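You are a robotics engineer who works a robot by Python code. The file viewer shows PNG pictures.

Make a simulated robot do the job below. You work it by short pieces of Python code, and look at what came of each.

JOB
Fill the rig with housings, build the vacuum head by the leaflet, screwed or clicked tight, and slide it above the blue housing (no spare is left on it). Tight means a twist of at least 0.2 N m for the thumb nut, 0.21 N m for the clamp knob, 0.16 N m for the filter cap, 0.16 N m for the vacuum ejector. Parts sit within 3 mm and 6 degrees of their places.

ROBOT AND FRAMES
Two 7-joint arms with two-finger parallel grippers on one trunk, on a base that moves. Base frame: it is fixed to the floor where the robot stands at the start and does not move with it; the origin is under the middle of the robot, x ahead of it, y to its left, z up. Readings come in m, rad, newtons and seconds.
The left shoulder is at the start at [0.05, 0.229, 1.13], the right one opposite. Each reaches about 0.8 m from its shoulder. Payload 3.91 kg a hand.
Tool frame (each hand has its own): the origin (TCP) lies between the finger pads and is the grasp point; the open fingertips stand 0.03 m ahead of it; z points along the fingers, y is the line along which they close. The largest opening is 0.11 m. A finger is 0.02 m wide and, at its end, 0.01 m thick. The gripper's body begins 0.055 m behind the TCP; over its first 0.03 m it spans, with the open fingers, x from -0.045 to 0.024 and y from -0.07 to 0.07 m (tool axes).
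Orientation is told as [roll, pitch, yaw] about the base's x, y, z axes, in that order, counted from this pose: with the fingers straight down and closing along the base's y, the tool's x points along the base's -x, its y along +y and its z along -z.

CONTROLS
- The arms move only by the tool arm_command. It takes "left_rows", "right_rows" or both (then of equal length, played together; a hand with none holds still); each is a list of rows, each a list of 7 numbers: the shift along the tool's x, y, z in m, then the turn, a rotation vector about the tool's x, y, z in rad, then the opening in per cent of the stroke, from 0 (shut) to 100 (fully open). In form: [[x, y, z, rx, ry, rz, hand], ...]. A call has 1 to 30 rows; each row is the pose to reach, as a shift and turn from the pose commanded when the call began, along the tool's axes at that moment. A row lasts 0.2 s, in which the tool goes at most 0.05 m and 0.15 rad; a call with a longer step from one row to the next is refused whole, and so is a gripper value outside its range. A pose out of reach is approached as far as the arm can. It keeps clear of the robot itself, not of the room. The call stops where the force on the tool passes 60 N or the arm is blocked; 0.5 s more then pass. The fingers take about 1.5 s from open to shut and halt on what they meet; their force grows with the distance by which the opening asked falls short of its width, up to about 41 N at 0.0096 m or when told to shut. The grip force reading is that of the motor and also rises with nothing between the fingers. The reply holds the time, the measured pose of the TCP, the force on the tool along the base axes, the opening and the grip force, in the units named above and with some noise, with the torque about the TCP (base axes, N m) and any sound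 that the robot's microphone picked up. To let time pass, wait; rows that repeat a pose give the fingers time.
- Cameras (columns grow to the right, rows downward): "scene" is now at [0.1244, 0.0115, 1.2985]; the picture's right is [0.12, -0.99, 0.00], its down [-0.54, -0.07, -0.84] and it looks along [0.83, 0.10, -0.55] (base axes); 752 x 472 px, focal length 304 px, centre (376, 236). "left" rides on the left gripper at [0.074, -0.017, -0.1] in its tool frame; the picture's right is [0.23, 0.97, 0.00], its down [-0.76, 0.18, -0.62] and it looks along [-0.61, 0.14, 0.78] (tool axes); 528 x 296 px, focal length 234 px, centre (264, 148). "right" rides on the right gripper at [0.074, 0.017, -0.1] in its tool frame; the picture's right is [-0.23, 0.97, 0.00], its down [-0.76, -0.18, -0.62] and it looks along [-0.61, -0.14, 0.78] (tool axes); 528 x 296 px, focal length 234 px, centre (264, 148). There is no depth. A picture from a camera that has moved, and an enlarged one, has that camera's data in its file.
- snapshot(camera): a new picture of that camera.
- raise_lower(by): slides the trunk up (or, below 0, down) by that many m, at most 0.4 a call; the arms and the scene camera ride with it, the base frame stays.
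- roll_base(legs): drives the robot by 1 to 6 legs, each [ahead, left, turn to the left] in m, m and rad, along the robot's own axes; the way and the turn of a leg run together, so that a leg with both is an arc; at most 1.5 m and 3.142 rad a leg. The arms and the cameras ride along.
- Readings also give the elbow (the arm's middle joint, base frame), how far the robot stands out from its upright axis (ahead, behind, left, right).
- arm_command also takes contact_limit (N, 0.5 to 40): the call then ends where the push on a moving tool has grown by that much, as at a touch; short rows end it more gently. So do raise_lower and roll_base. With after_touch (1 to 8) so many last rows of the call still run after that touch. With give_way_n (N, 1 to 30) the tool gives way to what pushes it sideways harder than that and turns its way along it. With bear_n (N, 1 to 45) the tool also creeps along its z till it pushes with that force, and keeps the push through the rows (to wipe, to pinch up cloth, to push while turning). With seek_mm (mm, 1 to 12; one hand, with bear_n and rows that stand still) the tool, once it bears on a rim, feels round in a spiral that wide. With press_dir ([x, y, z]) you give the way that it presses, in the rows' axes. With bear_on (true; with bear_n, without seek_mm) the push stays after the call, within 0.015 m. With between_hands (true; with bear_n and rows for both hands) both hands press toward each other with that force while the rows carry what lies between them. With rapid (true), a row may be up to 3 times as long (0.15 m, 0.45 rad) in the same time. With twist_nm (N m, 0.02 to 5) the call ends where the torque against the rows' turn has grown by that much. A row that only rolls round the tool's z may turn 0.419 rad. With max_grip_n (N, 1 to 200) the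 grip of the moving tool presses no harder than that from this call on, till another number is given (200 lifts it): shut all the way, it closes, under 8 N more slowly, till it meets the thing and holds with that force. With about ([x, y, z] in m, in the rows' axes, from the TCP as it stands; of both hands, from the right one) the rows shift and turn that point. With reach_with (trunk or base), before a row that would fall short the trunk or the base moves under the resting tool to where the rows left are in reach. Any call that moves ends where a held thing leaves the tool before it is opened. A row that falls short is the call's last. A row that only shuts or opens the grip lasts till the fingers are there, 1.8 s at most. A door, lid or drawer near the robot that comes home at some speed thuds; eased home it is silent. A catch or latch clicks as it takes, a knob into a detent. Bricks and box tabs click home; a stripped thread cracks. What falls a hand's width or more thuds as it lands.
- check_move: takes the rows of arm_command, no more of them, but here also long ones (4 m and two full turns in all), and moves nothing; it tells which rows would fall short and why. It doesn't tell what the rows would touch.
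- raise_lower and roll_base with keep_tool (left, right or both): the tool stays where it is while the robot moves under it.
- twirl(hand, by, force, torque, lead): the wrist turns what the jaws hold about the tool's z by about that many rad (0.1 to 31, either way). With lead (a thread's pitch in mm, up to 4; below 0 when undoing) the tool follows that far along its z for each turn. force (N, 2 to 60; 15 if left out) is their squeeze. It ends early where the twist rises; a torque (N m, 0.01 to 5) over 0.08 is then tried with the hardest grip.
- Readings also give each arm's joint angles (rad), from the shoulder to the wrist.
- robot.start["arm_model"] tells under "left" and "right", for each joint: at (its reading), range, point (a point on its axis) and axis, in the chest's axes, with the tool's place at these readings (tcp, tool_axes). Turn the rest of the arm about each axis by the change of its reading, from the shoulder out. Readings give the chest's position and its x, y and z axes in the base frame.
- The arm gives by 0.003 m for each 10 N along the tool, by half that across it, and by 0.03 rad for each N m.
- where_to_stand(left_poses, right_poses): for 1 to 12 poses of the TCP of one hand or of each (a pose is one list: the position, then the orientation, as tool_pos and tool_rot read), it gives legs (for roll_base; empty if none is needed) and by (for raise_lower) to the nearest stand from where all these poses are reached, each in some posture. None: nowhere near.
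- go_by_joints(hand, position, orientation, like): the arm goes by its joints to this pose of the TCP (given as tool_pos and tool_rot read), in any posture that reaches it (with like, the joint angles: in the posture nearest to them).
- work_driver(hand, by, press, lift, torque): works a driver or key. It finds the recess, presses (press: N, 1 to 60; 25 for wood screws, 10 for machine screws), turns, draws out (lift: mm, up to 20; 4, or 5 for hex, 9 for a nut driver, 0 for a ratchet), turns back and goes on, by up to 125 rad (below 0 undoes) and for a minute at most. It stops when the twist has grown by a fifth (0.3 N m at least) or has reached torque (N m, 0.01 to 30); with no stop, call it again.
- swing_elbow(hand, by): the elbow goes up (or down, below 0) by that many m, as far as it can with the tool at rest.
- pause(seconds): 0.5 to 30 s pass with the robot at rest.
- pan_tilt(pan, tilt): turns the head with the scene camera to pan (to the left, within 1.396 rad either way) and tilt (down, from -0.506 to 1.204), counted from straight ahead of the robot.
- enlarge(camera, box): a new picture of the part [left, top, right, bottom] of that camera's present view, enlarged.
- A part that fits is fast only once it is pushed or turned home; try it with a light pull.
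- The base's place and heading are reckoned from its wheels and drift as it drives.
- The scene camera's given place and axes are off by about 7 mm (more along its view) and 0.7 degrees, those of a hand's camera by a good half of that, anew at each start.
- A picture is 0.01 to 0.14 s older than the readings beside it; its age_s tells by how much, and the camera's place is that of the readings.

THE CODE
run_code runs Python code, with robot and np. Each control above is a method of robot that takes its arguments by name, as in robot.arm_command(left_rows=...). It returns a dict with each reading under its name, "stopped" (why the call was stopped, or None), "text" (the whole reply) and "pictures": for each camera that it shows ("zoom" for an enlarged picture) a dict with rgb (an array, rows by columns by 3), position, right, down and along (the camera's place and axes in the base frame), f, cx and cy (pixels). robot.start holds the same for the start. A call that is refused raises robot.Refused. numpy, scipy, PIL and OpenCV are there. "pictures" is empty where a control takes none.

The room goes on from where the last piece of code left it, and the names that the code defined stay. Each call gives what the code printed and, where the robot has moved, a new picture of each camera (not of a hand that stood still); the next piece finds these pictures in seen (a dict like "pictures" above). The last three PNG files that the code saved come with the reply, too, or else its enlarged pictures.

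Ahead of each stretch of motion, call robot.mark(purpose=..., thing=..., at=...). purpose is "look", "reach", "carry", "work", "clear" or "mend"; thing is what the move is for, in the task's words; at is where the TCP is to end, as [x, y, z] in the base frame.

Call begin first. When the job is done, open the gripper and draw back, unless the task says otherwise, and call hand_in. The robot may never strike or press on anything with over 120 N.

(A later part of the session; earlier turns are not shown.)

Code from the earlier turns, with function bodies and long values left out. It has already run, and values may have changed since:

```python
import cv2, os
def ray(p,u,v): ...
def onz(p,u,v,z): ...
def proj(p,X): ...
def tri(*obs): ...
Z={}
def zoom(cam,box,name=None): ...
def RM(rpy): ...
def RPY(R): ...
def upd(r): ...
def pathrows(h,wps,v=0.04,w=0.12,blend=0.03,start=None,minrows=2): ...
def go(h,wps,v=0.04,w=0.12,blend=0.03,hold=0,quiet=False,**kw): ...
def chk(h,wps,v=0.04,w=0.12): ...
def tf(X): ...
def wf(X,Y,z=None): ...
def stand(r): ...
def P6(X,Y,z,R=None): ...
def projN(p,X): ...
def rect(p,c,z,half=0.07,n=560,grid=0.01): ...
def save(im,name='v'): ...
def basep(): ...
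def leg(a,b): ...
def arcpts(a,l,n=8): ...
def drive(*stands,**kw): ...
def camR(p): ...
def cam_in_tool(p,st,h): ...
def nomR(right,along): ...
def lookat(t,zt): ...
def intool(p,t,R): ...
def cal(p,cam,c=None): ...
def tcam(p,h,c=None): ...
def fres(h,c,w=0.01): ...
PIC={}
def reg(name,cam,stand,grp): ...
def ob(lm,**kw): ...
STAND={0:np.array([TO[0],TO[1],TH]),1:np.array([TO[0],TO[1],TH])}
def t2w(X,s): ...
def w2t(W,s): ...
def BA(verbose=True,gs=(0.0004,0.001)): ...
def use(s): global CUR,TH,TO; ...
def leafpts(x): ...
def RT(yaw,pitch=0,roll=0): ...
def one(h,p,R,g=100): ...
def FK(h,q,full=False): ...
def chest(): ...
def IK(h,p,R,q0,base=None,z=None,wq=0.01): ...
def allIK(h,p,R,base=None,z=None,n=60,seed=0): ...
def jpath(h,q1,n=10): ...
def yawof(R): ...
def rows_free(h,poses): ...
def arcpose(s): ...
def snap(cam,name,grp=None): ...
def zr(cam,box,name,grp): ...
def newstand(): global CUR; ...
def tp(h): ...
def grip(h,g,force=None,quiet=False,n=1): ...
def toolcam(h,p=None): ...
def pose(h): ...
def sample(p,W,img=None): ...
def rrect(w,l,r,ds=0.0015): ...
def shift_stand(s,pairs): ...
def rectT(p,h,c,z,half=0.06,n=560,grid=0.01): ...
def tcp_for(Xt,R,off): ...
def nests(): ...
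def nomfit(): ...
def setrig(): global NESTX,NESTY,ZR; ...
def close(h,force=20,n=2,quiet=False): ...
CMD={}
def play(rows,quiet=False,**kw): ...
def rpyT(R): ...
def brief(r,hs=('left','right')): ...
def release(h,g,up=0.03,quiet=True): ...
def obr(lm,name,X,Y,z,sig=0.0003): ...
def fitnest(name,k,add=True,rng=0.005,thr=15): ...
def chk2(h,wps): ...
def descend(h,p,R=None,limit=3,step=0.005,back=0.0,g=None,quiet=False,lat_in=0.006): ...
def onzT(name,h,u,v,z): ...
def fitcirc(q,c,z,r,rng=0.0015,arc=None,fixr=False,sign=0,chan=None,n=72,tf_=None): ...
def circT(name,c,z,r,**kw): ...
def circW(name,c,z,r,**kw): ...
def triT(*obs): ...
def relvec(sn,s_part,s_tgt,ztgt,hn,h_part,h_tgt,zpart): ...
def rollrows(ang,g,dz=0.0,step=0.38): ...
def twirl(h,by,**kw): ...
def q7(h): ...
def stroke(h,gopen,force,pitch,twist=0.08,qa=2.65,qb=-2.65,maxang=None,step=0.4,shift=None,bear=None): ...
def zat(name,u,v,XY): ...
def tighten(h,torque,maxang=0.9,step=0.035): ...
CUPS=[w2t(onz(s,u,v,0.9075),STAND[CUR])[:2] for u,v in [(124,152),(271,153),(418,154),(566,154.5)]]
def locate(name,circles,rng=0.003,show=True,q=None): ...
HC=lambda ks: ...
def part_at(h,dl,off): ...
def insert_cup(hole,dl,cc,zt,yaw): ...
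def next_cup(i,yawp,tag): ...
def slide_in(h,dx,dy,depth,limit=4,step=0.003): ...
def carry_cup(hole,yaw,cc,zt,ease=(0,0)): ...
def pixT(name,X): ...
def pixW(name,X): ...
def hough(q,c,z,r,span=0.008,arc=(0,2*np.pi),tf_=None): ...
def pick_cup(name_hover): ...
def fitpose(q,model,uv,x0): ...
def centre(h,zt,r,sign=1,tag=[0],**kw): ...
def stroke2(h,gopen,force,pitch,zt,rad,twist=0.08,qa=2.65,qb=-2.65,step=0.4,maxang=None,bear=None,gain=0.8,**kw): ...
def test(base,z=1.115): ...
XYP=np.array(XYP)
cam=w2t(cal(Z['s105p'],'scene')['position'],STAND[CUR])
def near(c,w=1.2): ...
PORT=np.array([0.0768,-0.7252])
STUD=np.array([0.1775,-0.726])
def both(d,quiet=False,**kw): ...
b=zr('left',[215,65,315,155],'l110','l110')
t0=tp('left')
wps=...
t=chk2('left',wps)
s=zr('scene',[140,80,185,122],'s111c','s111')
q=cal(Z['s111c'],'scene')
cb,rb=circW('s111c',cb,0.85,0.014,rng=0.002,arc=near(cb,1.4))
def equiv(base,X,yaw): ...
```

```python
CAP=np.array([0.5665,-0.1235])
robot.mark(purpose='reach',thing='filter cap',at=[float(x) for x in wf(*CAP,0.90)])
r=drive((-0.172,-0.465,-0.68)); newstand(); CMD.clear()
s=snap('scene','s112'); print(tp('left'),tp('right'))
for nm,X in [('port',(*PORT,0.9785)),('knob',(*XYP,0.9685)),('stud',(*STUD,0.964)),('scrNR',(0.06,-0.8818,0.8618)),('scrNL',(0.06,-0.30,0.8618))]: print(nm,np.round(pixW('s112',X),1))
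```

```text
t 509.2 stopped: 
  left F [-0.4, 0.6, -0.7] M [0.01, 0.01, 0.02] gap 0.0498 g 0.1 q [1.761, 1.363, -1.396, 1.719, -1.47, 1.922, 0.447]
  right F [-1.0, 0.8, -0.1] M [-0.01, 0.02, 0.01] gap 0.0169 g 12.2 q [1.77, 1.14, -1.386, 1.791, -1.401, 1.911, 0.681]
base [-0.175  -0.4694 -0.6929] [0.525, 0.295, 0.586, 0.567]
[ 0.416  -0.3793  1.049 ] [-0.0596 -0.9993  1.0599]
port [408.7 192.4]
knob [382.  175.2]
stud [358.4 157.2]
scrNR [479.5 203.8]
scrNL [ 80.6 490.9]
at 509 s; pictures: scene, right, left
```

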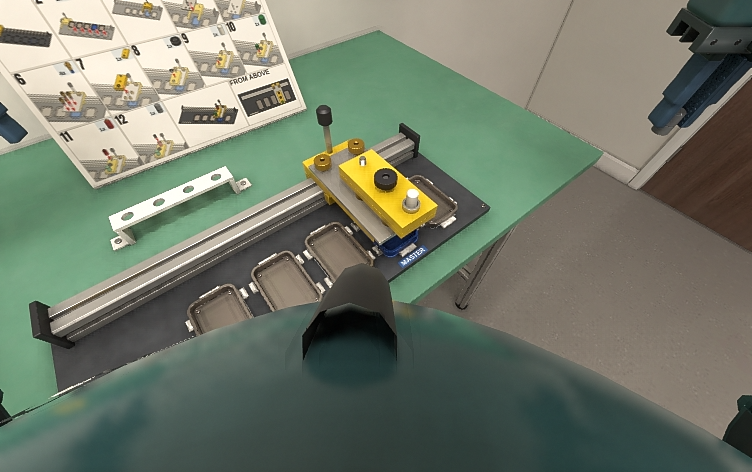

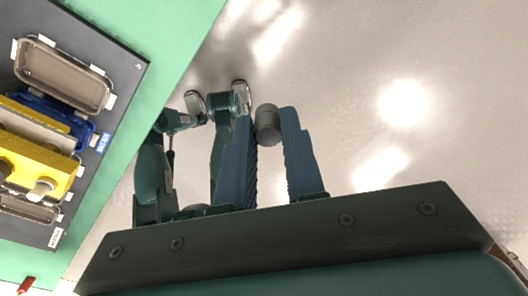

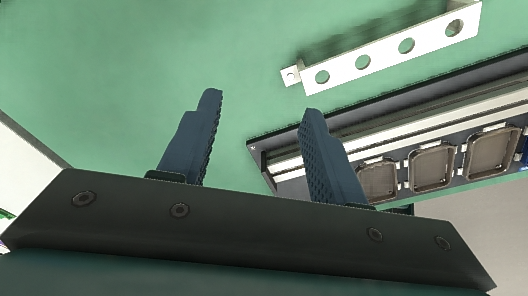

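```python
a=zr('scene',[345,145,440,225],'s112a','s112'); b=zr('scene',[462,188,506,222],'s112b','s112'); c=zr('scene',[100,200,180,260],'s112c','s112')
save(a['rgb']);save(b['rgb']);save(c['rgb'])
q=cal(Z['s101'],'scene')
for nm,uv,z in [('rackhole L',(279,157),0.888),('rackhole R',(357,157),0.888)]: print(nm,w2t(onz(q,*uv,z),STAND[PIC['s101'][1]]))
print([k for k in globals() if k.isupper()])
```

```text
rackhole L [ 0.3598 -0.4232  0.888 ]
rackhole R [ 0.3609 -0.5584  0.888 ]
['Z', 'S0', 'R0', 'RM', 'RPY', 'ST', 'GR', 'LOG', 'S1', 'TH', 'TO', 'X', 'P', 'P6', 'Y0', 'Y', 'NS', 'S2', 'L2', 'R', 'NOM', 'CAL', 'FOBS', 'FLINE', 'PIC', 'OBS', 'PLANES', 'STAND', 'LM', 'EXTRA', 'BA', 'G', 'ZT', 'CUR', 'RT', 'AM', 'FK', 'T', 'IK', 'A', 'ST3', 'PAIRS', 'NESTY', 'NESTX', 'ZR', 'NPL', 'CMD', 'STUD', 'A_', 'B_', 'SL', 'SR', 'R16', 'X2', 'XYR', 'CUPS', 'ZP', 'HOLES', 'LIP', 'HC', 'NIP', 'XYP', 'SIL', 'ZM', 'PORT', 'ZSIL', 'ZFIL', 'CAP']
at 509 s; pictures: v_165.png, v_166.png, v_167.png
```

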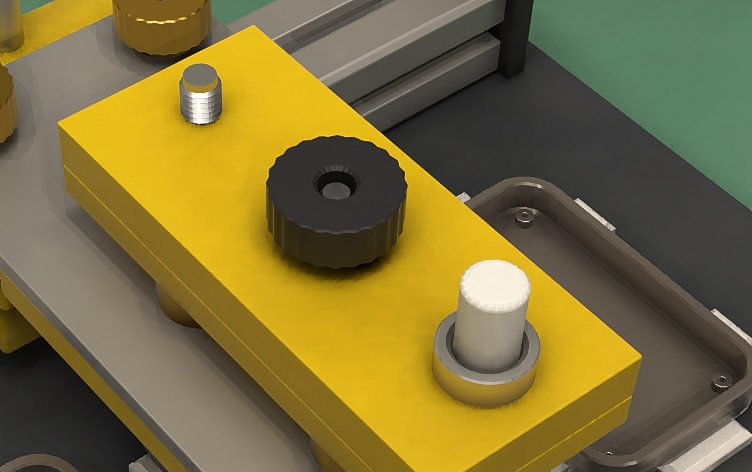

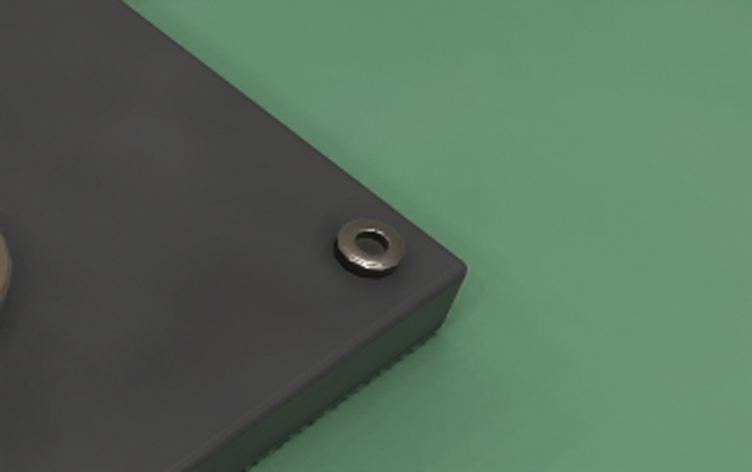

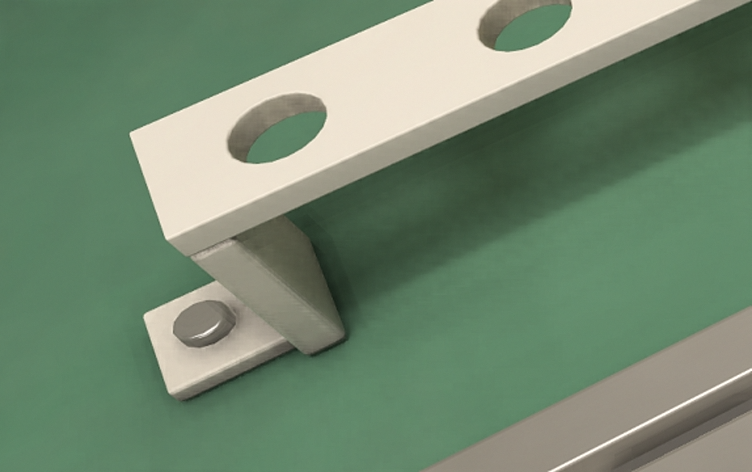

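```python
def seenXY(n,u,v,z): return w2t(onz(cal(Z[n],'scene'),u,v,z),STAND[CUR])[:2]
print(CUPS)
prs=[(seenXY('s112a',201,75,0.964),STUD),(seenXY('s112a',336,182,0.9685),XYP),(seenXY('s112a',486,347,0.9615),PORT),(seenXY('s112b',371,241,0.8618),(0.06,-0.8818)),(seenXY('s112c',277,128,0.888),(0.3603,-0.4232))]
print([np.round(1000*(a-np.array(b)),1) for a,b in prs])
shift_stand(CUR,prs)
prs=[(seenXY('s112a',201,75,0.964),STUD),(seenXY('s112a',336,182,0.9685),XYP),(seenXY('s112a',486,347,0.9615),PORT),(seenXY('s112b',371,241,0.8618),(0.06,-0.8818)),(seenXY('s112c',277,128,0.888),(0.3603,-0.4232))]
print([np.round(1000*(a-np.array(b)),1) for a,b in prs]); print(basep(),tp('left'),yawof(pose('left')[1]))
print('filter top',zat('s112a',495,283,PORT))
Rc=RT(2.55)
wps=[(wf(0.53,-0.17,1.02),Rc,48),(wf(*CAP,0.975),Rc,48),(wf(*CAP,0.95),Rc,48)]
t=chk2('left',wps+[(wf(*CAP,0.895),Rc)]); print(t)
if t.startswith('every'):
    robot.mark(purpose='reach',thing='filter cap',at=[float(x) for x in wf(*CAP,0.898)])
    r=go('left',wps,v=0.04,blend=0.025,hold=1)
    b=zr('left',[205,30,325,130],'l113','l113'); save(b['rgb'])
```

```text
[array([ 0.3608, -0.4239]), array([ 0.3607, -0.4687]), array([ 0.3606, -0.5135]), array([ 0.3607, -0.5585])]
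[array([-4.6, -4.1]), array([-3.9, -3. ]), array([-4.9, -1.6]), array([-6.4, -2.6]), array([ 0.6, -6.9])]
[array([-0.2, -0.2]), array([0.4, 0.1]), array([-0.6,  0.7]), array([ 0.3, -0.6]), array([ 0.1, -0. ])]
[-0.1748 -0.4711 -0.6771] [ 0.4147 -0.3716  1.049 ] 2.539377268076552
filter top (0.9795, 0.0001)
every row is in reach
t 511.6 stopped: 
  left F [0.3, 1.1, -0.3] M [0.0, -0.01, 0.0] gap 0.0526 g 0.2 q [1.545, 1.314, -1.386, 0.62, -1.707, 1.656, -0.623]
   at [ 0.5671 -0.1214  0.9502] rpy [ 0.0015 -0.0015  2.5493] | minus commanded mm [0.6 2.1 0.2] mrad [ 1.5 -1.5 -0.7]
at 512 s; pictures: scene, left, v_168.png
```

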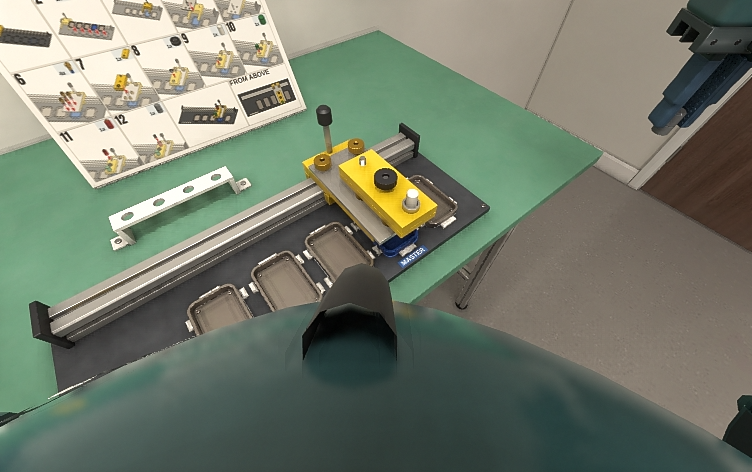

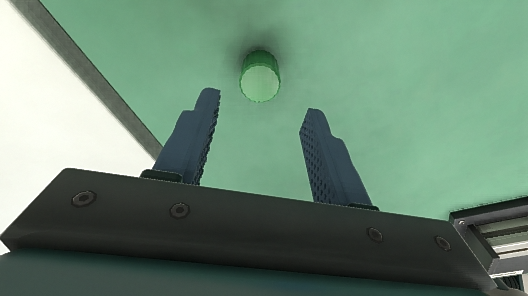

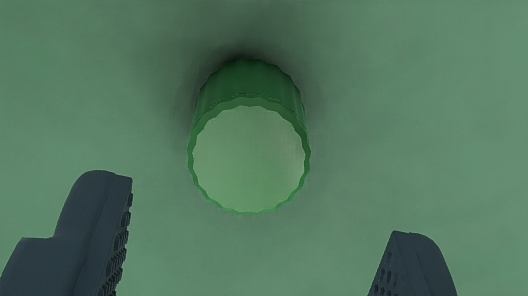

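```python
zb=tp('left')[2]-0.85; zt=zb-0.0325
c0=onzT('l113','left',249,156,zt)[:2]
c1,r1=circT('l113',c0,zt,0.0135,rng=0.0008)
c2,r2=circT('l113',c1,zt+0.001,0.015,rng=0.0008,arc=(1.3,5.0))
c3,r3=circT('l113',c1,zb,0.015,rng=0.0015,arc=(-1.0,1.0),fixr=True)
save(rectT(Z['l113'],'left',c1,zt,half=0.03,grid=0.005))
```

```text
l113 tool circle z 0.0677 [ 0.0016 -0.0021] r 0.01390 rms 0.13 n 70
l113 tool circle z 0.0687 [ 0.0027 -0.0023] r 0.01530 rms 0.19 n 71
l113 tool circle z 0.1002 [ 0.002  -0.0019] r 0.01500 rms 0.10 n 64
at 512 s; pictures: v_169.png
```

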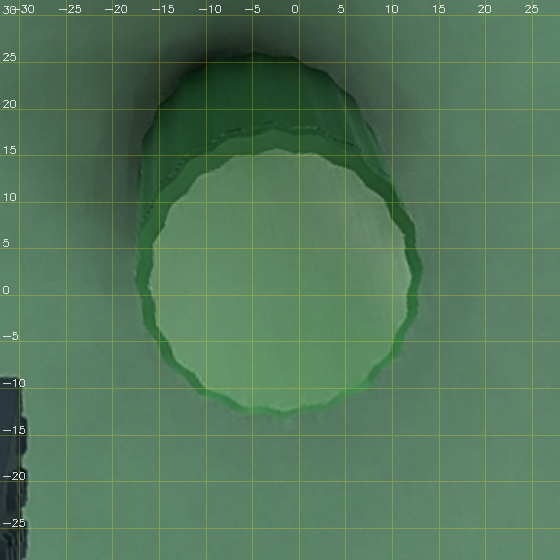

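```python
p,R=pose('left'); tg=p+R@np.array([0.0019,-0.0020,zt]); tg[2]=0.898; Rg=RT(2.55)
r=go('left',[(tg+[0,0,0.025],Rg,44),(tg,Rg,40)],v=0.016,blend=0.003,hold=1)
zt=tp('left')[2]-0.882
b=zr('left',[205,65,325,165],'l114','l114'); save(b['rgb'])
c0=hough(tcam(b,'left'),(0,0),zt,0.0139,span=0.005); c1,r1=circT('l114',c0,zt,0.0139,rng=0.0007)
```

```text
t 513.5 stopped: 
  left F [0.1, 0.6, 0.0] M [0.0, 0.01, 0.02] gap 0.0451 g 0.0 q [1.391, 1.286, -1.389, 0.567, -1.604, 1.536, -0.646]
   at [ 0.57   -0.1228  0.8978] rpy [-0.0016  0.      2.547 ] | minus commanded mm [ 0.7  0.1 -0. ] mrad [-0.2 -1.4 -3.7]
l114 tool circle z 0.0158 [-0.0007 -0.0008] r 0.01385 rms 0.14 n 61
at 513 s; pictures: scene, left, v_170.png
```

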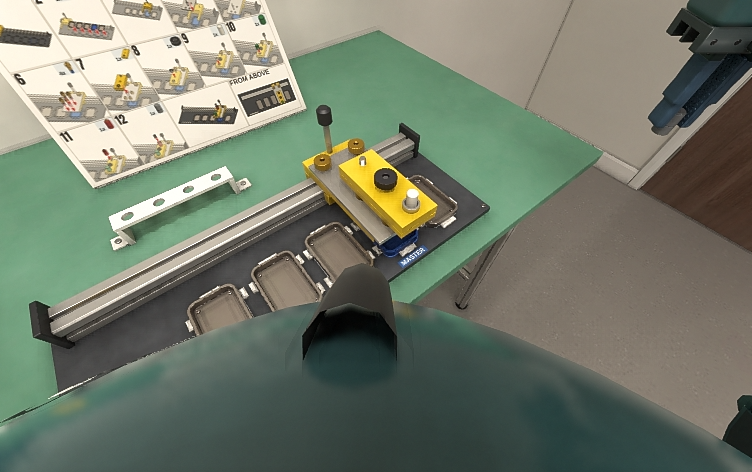

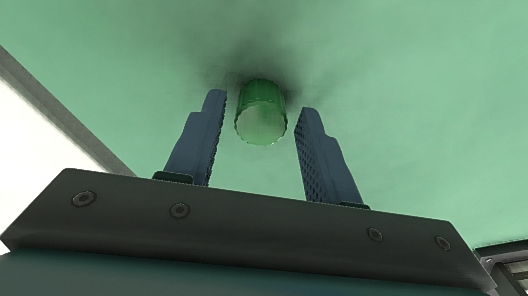

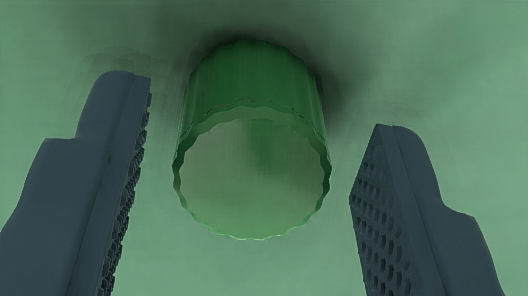

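```python
r=close('left',15); ZC=tp('left')[2]; ztC=ZC-0.882; zbC=ZC-0.85
b=zr('left',[205,65,325,165],'l115','l115')
cC,r1=circT('l115',(-0.0007,0),ztC,0.0139,rng=0.0007); cCb,_=circT('l115',cC,zbC,0.015,rng=0.001,arc=(-0.9,0.9),fixr=True)
Rp=RT(2.3); t0=tp('left')
ph=tcp_for([*PORT,0.9915],Rp,[cC[0],cC[1],zbC])
wps=[(wf(t0[0],t0[1],0.96),None),(wf(0.42,-0.26,1.055),None),(wf(0.10,-0.69,1.07),Rp),(ph+[0,0,0.015],Rp),(ph,Rp)]
t=chk2('left',wps+[(ph-[0,0,0.04],Rp)]); print(t)
if t.startswith('every') and 0.026<r['left_finger_gap']<0.032:
    robot.mark(purpose='carry',thing='filter cap',at=[float(x) for x in ph-[0,0,0.034]])
    r=go('left',wps,v=0.042,blend=0.025,hold=1)
    b=zr('left',[205,35,325,155],'l116','l116'); s=zr('scene',[378,160,448,225],'s116','s116'); save(b['rgb']); save(s['rgb'])
```

```text
t 515.1 stopped: 
  left F [0.2, 0.4, -0.7] M [-0.01, 0.01, -0.01] gap 0.0302 g 12.0 q [1.391, 1.288, -1.389, 0.569, -1.606, 1.536, -0.644]
   at [ 0.57   -0.1228  0.8978] rpy [-0.0016 -0.0002  2.5472] | minus commanded mm [0.8 0.  0.1] mrad [-0.1 -1.7 -3.5]
l115 tool circle z 0.0158 [-0.0008 -0.0001] r 0.01387 rms 0.14 n 67
l115 tool circle z 0.0478 [-0.0003  0.0001] r 0.01500 rms 0.18 n 70
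every row is in reach
t 520.2 stopped: 
  left F [0.3, 1.3, -0.4] M [0.03, -0.01, 0.01] gap 0.0302 g 12.1 q [1.817, 0.14, -1.449, 1.721, -1.306, 1.688, 1.442]
   at [ 0.0778 -0.7261  1.0424] rpy [ 0.0008 -0.0003  2.3   ] | minus commanded mm [-1.   1.5  2.4] mrad [ 0.7 -1.9 -3.5]
at 520 s; pictures: scene, left, v_171.png, v_172.png
```

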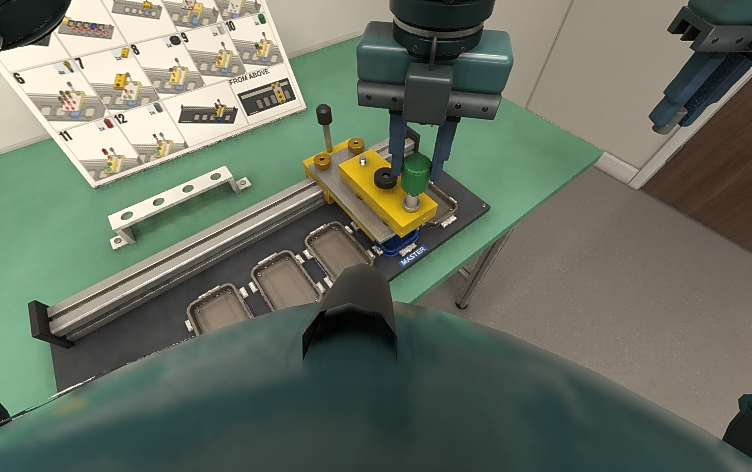

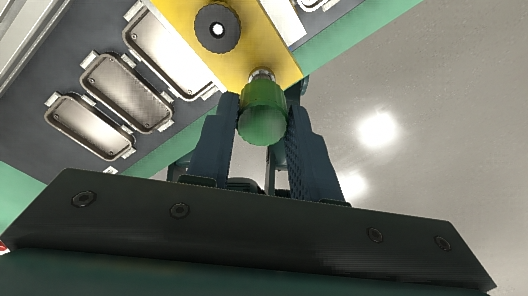

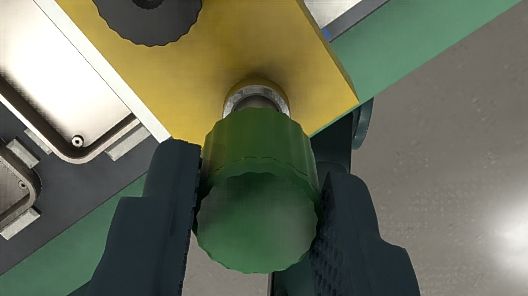

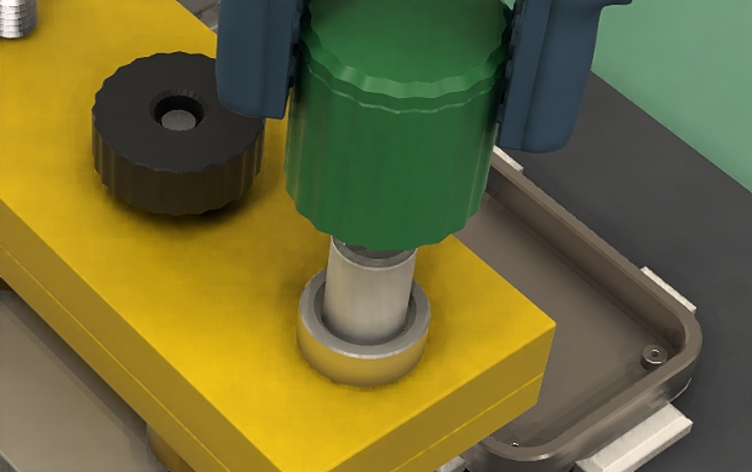

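```python
def dots(name,circs,tool=False):
    im=np.ascontiguousarray(Z[name]['rgb']).copy()
    for c,z,r in circs:
        for a in np.linspace(0,6.28,36):
            u,v=(pixT if tool else pixW)(name,(c[0]+r*np.cos(a),c[1]+r*np.sin(a),z)); cv2.circle(im,(int(u),int(v)),1,(255,0,0),-1)
    save(im)
def camT(n): return w2t(cal(Z[n],'scene')['position'],STAND[PIC[n][1]])
def capoff(sn,hn):
    global cam
    cam=camT(sn); z=tp('left')[2]; zt=z-0.9615
    cR,_=circT(hn,(0,0),zt,0.0108,rng=0.002,arc=(-1.0,1.0),fixr=True)
    cb,_=circT(hn,cCb,zbC,0.015,rng=0.0007,arc=(-0.9,0.9),fixr=True)
    pr,_=circW(sn,PORT,0.9615,0.0109,rng=0.0012,arc=near(PORT,1.3),fixr=True)
    c0=part_at('left',0,[cb[0],cb[1],zbC])
    pf,_=circW(sn,c0[:2],c0[2],0.015,rng=0.003,arc=near(PORT,1.4),fixr=True)
    d=relvec(sn,pixW(sn,(*pf,c0[2])),pixW(sn,(*pr,0.9615)),0.9615,hn,pixT(hn,(*cb,zbC)),pixT(hn,(*cR,zt)),zbC)
    dots(sn,[(pf,c0[2],0.015),(pr,0.9615,0.0109)]); dots(hn,[(cb,zbC,0.015),(cR,zt,0.0108)],True); return d
d=capoff('s116','l116')
```

```text
l116 tool circle z 0.0809 [-0.0024  0.    ] r 0.01080 rms 0.09 n 72
l116 tool circle z 0.0478 [-0.0002  0.0001] r 0.01500 rms 0.15 n 55
s116 table circle z 0.9615 [ 0.0766 -0.7251] r 0.01090 rms 0.02 n 72
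s116 table circle z 0.9946 [ 0.0747 -0.7231] r 0.01500 rms 0.17 n 72
target [ 0.0766 -0.7251  0.9615] part in tool [-0.0002  0.0001  0.0478] hand off reading mm [-0.7  0.2 -3.5] res [0.18 0.01 0.19 0.03] 
  part->target mm [ -0.35   0.68 -29.57]
at 520 s; pictures: v_173.png, v_174.png
```

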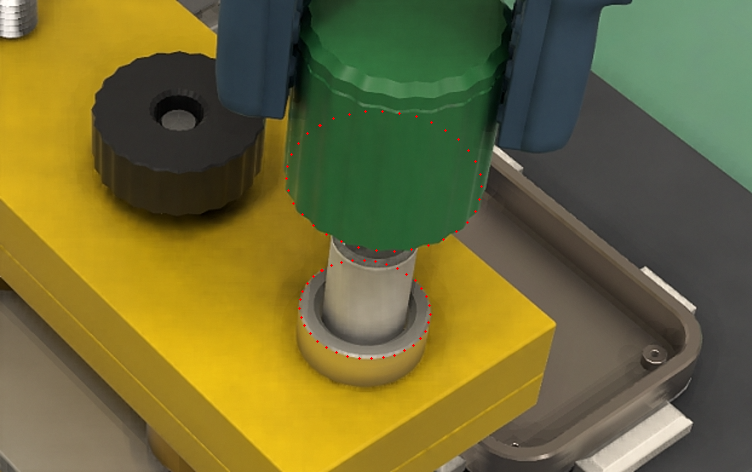

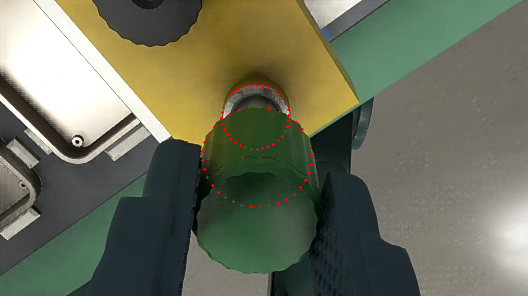

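```python
p=tp('left')
r=descend('left',wf(p[0]-0.0004,p[1]+0.0007,p[2]-0.040),RT(2.3),limit=3,step=0.004,lat_in=0.012)
print('down by',p[2]-tp('left')[2])
b=zr('left',[205,50,325,160],'l117','l117'); s=zr('scene',[378,170,448,230],'s117','s117'); save(b['rgb']); save(s['rgb'])
```

```text
t 522.8 stopped: stopped in row 11 (left hand): the force on the tool changed by as much as was asked; the commanded pose now l
  left F [0.6, -0.3, 0.0] M [-0.03, 0.0, -0.01] gap 0.0302 g 11.9 q [1.766, 0.147, -1.496, 1.759, -1.363, 1.635, 1.457]
   at [ 0.0782 -0.7246  1.0089] rpy [-0.0005 -0.0013  2.3008] | minus commanded mm [0. 0. 0.] mrad [0. 0. 0.]
down by 0.03352118239536561
at 523 s; pictures: scene, left, v_175.png, v_176.png
```

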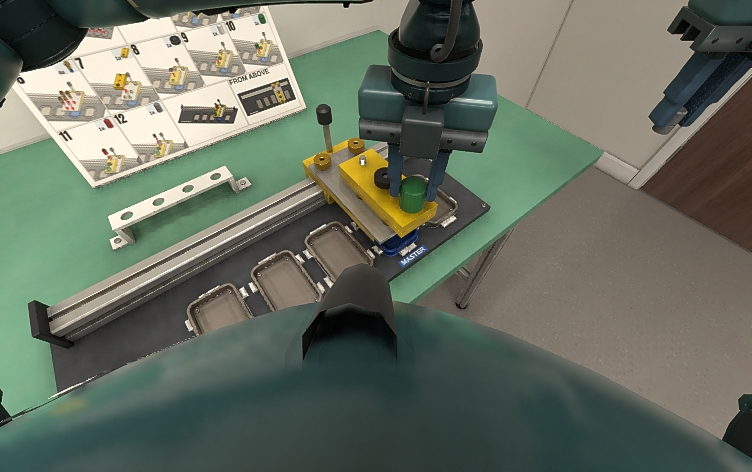

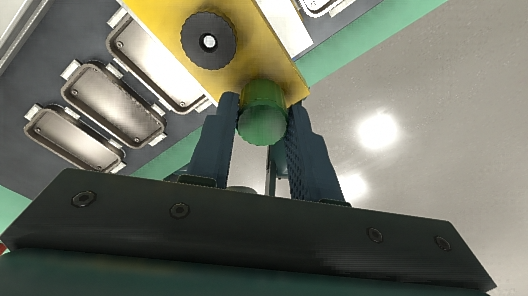

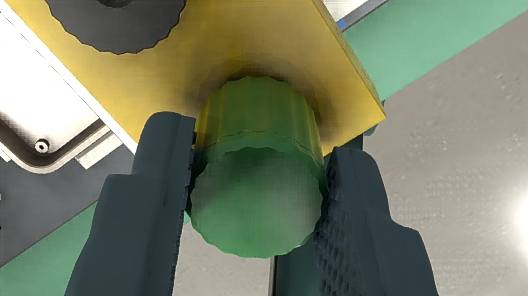

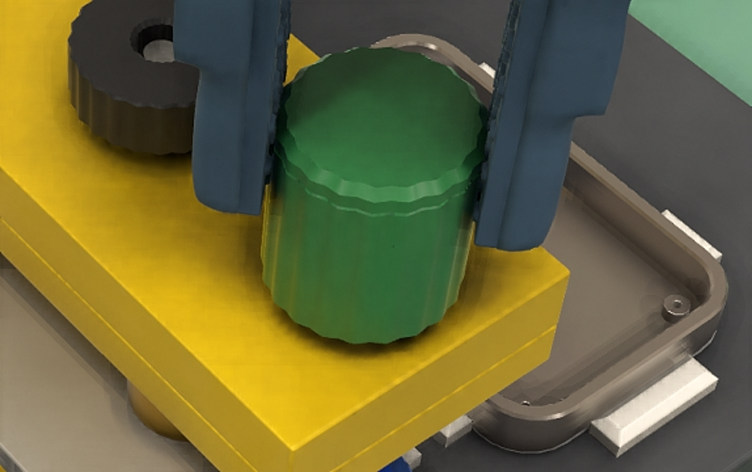

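```python
def capz(sn,show=False):
    global cam
    cam=camT(sn); out=[]
    # top flat: find the height at which its centre lies on the port's axis
    for z in (0.986,0.990):
        c0=PORT+(0.988-z)*(PORT-cam[:2])/(cam[2]-0.988)
        c,r_,rms,n=fitcirc(cal(Z[sn],'scene'),hough(cal(Z[sn],'scene'),c0,z,0.0139,span=0.004,tf_=lambda W:t2w(W,STAND[CUR])),z,0.0139,rng=0.0006,tf_=lambda W:t2w(W,STAND[CUR]))
        out.append((zat(sn,*pixW(sn,(*c,z)),PORT),round(r_,5),round(rms,2)))
    if show: dots(sn,[(c,z,r_)])
    return out
print(capz('s117',True))
robot.mark(purpose='work',thing='filter cap',at=[float(x) for x in pose('left')[0]-[0,0,0.004]])
r=stroke('left',0,12,1.5,qa=q7('left'),bear=3,step=0.3)
s=zr('scene',[378,170,448,230],'s118','s118'); save(s['rgb']); print(tp('left'),q7('left'))
```

```text
[((0.9916, 0.0), np.float64(0.01431), np.float64(0.14)), ((0.9916, 0.0), np.float64(0.01407), np.float64(0.16))]
stroke 4.08 rad gap,grip (0.0302, 11.9) F [-2.3, 0.3, 3.3] M [0.02, 0.1, 0.0] z 1.0067 t 526.2 [] 
[ 0.0781 -0.7241  1.0067] -2.628
at 526 s; pictures: scene, left, v_177.png, v_178.png
```

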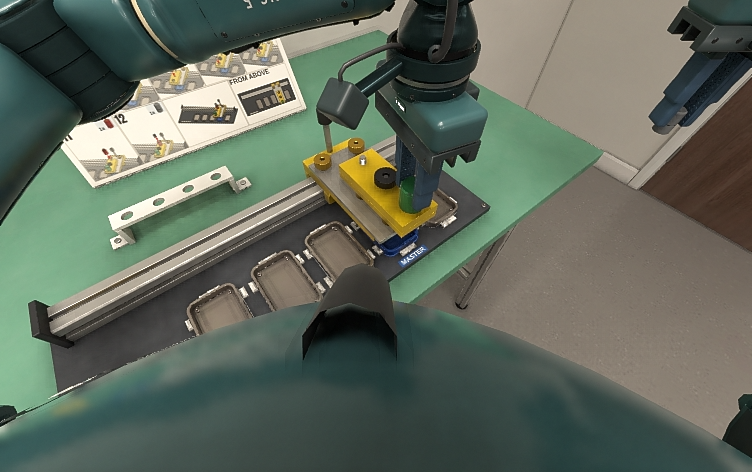

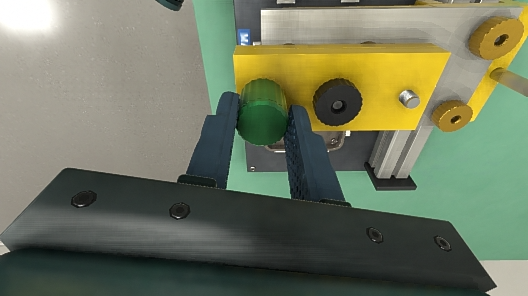

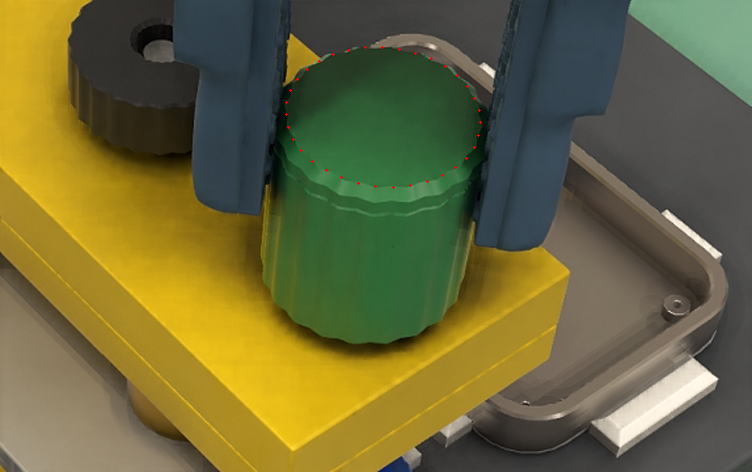

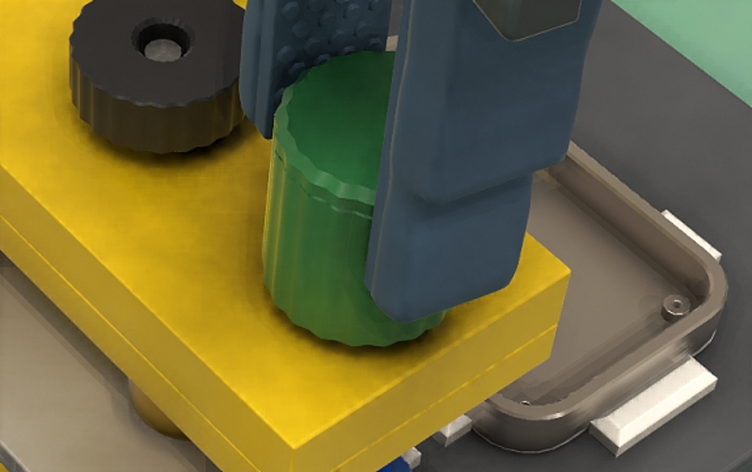

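```python
def capbot(sn):
    global cam
    cam=camT(sn); a=near(PORT,0.0)[0]
    c,r_,rms,n=fitcirc(cal(Z[sn],'scene'),PORT,0.957,0.015,rng=0.003,arc=(a-1.3,a+0.1),fixr=True,tf_=lambda W:t2w(W,STAND[CUR]))
    return zat(sn,*pixW(sn,(*c,0.957)),PORT),round(rms,2)
print(capbot('s117'),capbot('s118'))
TOT=4.08
for k in range(2):
    r=stroke2('left',36,10,1.5,0.0160,0.0139)
    s=zr('scene',[378,170,448,230],'s119_%d'%k,'s119_%d'%k); print(capbot('s119_%d'%k),tp('left'))
    if r['stopped']: break
save(s['rgb'])
```

```text
((0.9583, 0.0003), np.float64(0.15)) ((0.9576, 0.0002), np.float64(0.16))
 off axis mm [-1.6 -0.2] r 14.09 stroke 5.13 rad gap,grip (0.0305, 9.8) F [1.8, -1.2, 0.7] M [0.0, 0.01, 0.05] z 1.0054 t 534.8 [] 
((0.9564, 0.0), np.float64(0.15)) [ 0.0771 -0.7253  1.0054]
 off axis mm [0.2 0.1] r 14.07 stroke 5.15 rad gap,grip (0.0301, 10.5) F [2.4, -1.4, 0.7] M [0.02, 0.05, 0.03] z 1.0040 t 543.1 [] 
((0.9536, 0.0002), np.float64(0.17)) [ 0.0768 -0.7257  1.004 ]
at 543 s; pictures: scene, left, v_179.png
```

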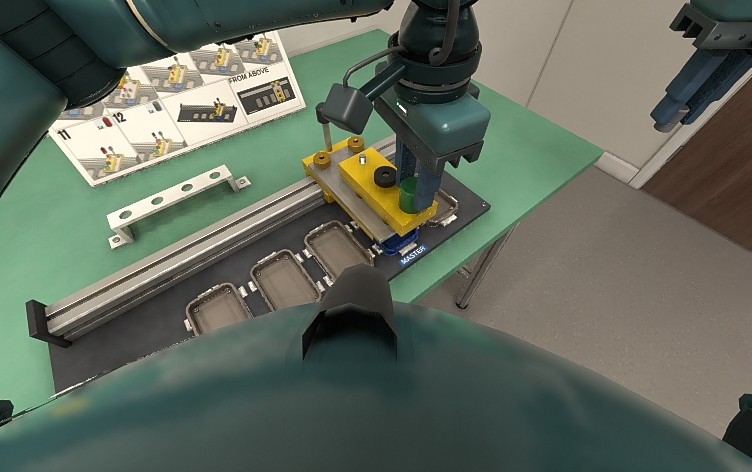

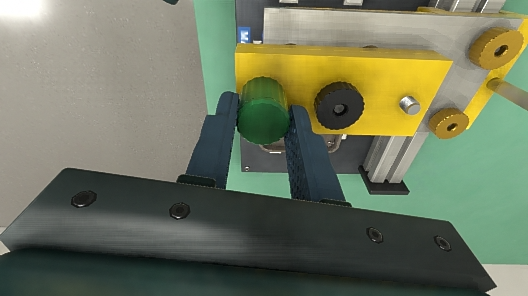

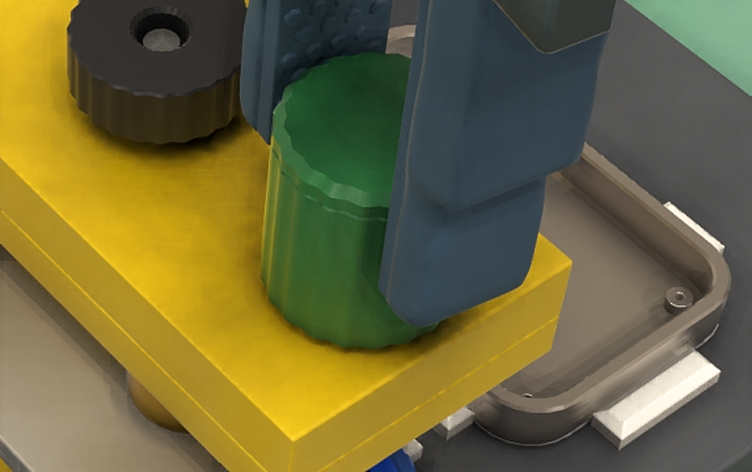

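```python
r=stroke2('left',36,10,1.5,0.0160,0.0139,step=0.33)
s=zr('scene',[378,170,448,230],'s120','s120'); print(capbot('s120'),tp('left'),q7('left')); save(s['rgb'])
```

```text
off axis mm [0.3 0.1] r 14.05 stroke 3.96 rad gap,grip (0.03, 10.0) F [-1.0, 1.6, -0.2] M [0.01, 0.05, -0.13] z 1.0038 t 551.2 [] stopped in row 15 (left hand): the torque grew by the amount asked; the commanded pose is 
((0.9542, 0.0001), np.float64(0.14)) [ 0.0755 -0.7259  1.0038] -1.382
at 551 s; pictures: scene, left, v_180.png
```

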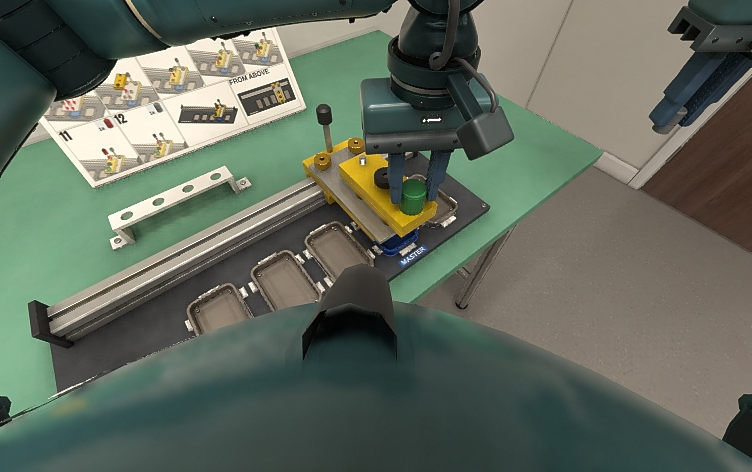

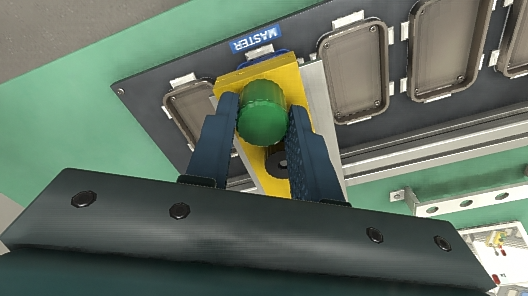

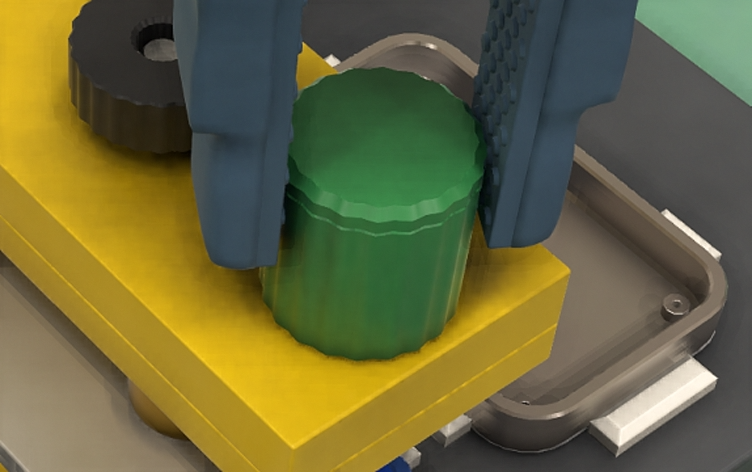

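```python
def tighten2(h,torque,maxang=0.9,step=0.03):
    r=play({h:[[0,0,0,0,0,0,0.]]*4},True,max_grip_n=200); m0=r[h+'_moment'][2]; print('grip',r[h+'_grasp_force'],r[h+'_finger_gap'],'M0',r[h+'_moment'])
    n=min(30,int(maxang/step)); q0=q7(h); tq=float(torque-min(m0,0))
    r=play({h:[[0,0,0,0,0,float(step*(k+1)),0.] for k in range(n)]},True,twist_nm=tq)
    print('asked %.2f turned %.3f'%(tq,abs(q7(h)-q0)),'F',r[h+'_ft_force'],'M',r[h+'_moment'],'gap',r[h+'_finger_gap'],[l for l in r['text'].split('\n') if 'heard' in l],r['stopped']); return r
r=tighten2('left',0.26)
s=zr('scene',[378,170,448,230],'s121','s121'); print(capbot('s121'),tp('left'),q7('left')); save(s['rgb'])
```

```text
grip 39.0 0.0297 M0 [-0.02, 0.01, -0.02]
asked 0.28 turned 0.246 F [-0.6, 0.8, 0.0] M [0.03, -0.01, -0.02] gap 0.0297 [] stopped in row 10 (left hand): the torque grew by the amount asked; the commanded pose is now the measured one
((0.9544, 0.0003), np.float64(0.14)) [ 0.0768 -0.7251  1.0024] -1.627
at 557 s; pictures: scene, left, v_181.png
```

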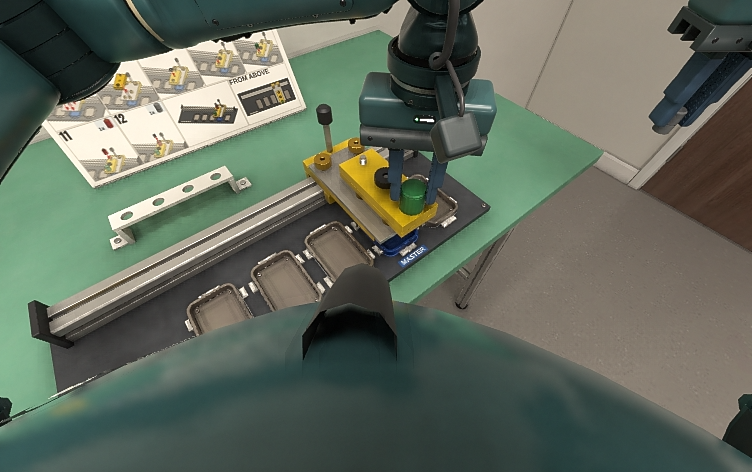

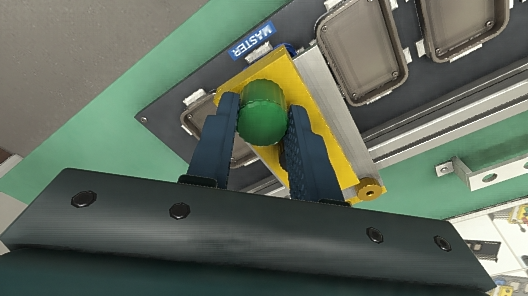

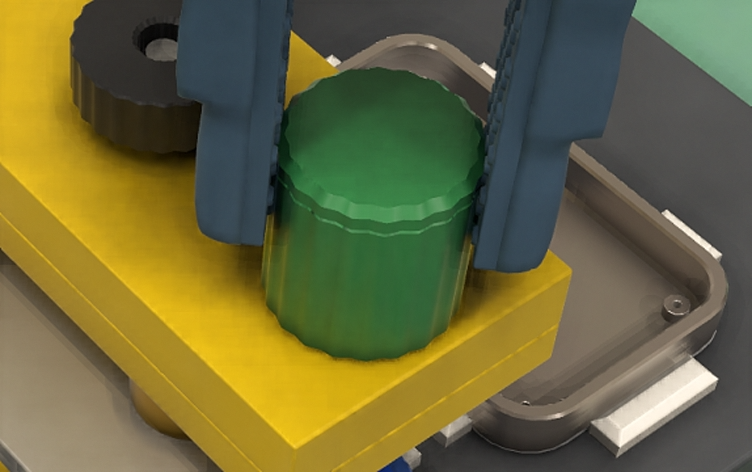

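```python
EJ=np.array([0.080,-0.0634]); NB=(-0.175,-0.58,-0.15)
t0=tp('left'); y0=yawof(pose('left')[1]); print(y0)
pe,Re=equiv(NB,(*EJ,1.0),2.75); te=w2t(pe,STAND[CUR]); ye=yawof(Re); print(te,ye)
ye=y0+((ye-y0)%(2*np.pi))
wps=[(wf(t0[0],t0[1],1.045),None,36),(wf(t0[0]+0.03,t0[1]+0.08,1.06),RT(y0+0.15*(ye-y0)),38),(wf(0.22,-0.42,1.05),RT(y0+0.6*(ye-y0)),40),(pe,Re,42)]
t=chk2('left',wps+[equiv(NB,(*EJ,0.90),2.75)]); print(t)
if t.startswith('every'):
    robot.mark(purpose='clear',thing='filter cap',at=[float(x) for x in pe])
    r=play({'left':[[0,0,0,0,0,0,36.]]},True)
    r=go('left',wps,v=0.042,w=0.135,blend=0.025)
    s=zr('scene',[345,145,440,225],'s122','s122'); save(s['rgb'])
```

```text
-0.8002419161045483
[ 0.3061 -0.1535  1.    ] 2.2208999420147375
every row is in reach
t 562.8 stopped: 
  left F [0.0, -0.5, -0.5] M [-0.01, 0.0, 0.0] gap 0.0456 g 0.0 q [1.407, 2.203, -1.239, 2.054, -1.388, 1.703, -0.361]
   at [ 0.3042 -0.1531  0.9998] rpy [-0.0027  0.0048  2.2294] | minus commanded mm [-1.8  0.3 -0.2] mrad [-2.9  4.5  8.5]
at 563 s; pictures: scene, left, v_182.png
```

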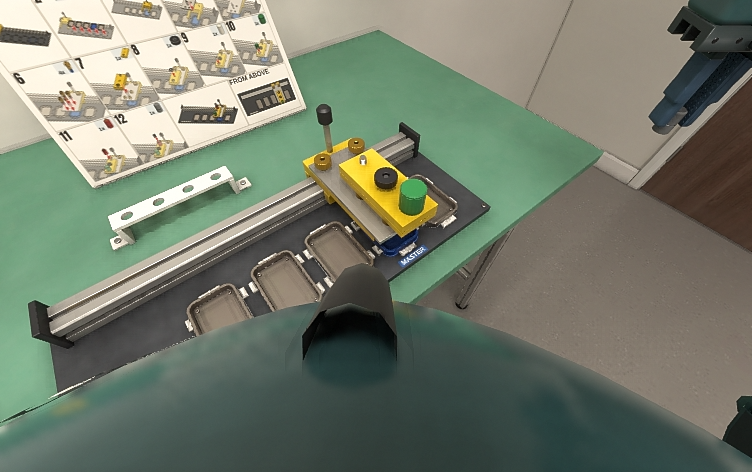

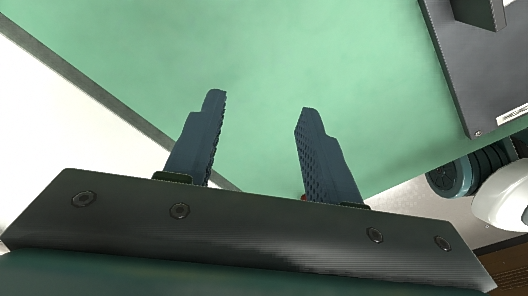

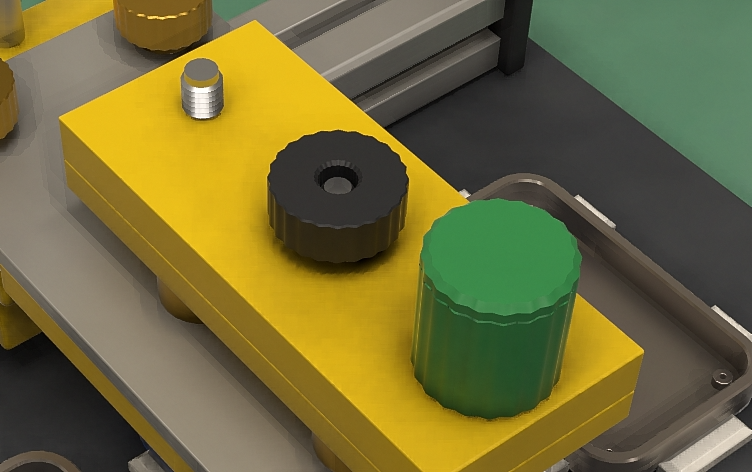

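```python
robot.mark(purpose='reach',thing='vacuum ejector',at=[float(x) for x in wf(*EJ,0.905)])
r=drive(NB); newstand(); CMD.clear()
s=snap('scene','s123'); print(tp('left'),tp('right'))
pts={'stud':(*STUD,0.964),'knob':(*XYP,0.9685),'scrNR':(0.06,-0.8818,0.8618),'scrNL':(0.06,-0.30,0.8618),'rack':(*CUPS[0],0.888)}
ims=[]
for nm,X in pts.items():
    u,v=pixW('s123',X); print(nm,round(u),round(v))
    b=zr('scene',[u-30,v-22,u+30,v+22],'s123'+nm,'s123'); ims.append(rect(cal(b,'scene'),X[:2],X[2],half=0.022,n=300))
save(np.hstack(ims))
b=zr('left',[205,10,325,120],'l123','l123'); save(b['rgb'])
```

```text
t 564.8 stopped: 
  left F [0.9, -0.5, 0.0] M [0.01, 0.01, 0.01] gap 0.0456 g 0.1 q [1.408, 2.201, -1.237, 2.056, -1.389, 1.705, -0.361]
  right F [0.1, 0.0, -0.1] M [-0.01, 0.01, -0.02] gap 0.0169 g 12.4 q [1.765, 1.136, -1.375, 1.789, -1.403, 1.918, 0.681]
base [-0.1712 -0.5779 -0.1241] [0.525, 0.295, 0.605, 0.567]
[ 0.071  -0.0602  0.9999] [ 0.2085 -0.9664  1.0605]
stud 459 196
knob 472 227
scrNR 581 306
scrNL 115 357
rack 248 162
at 565 s; pictures: scene, right, left, v_183.png, v_184.png
```

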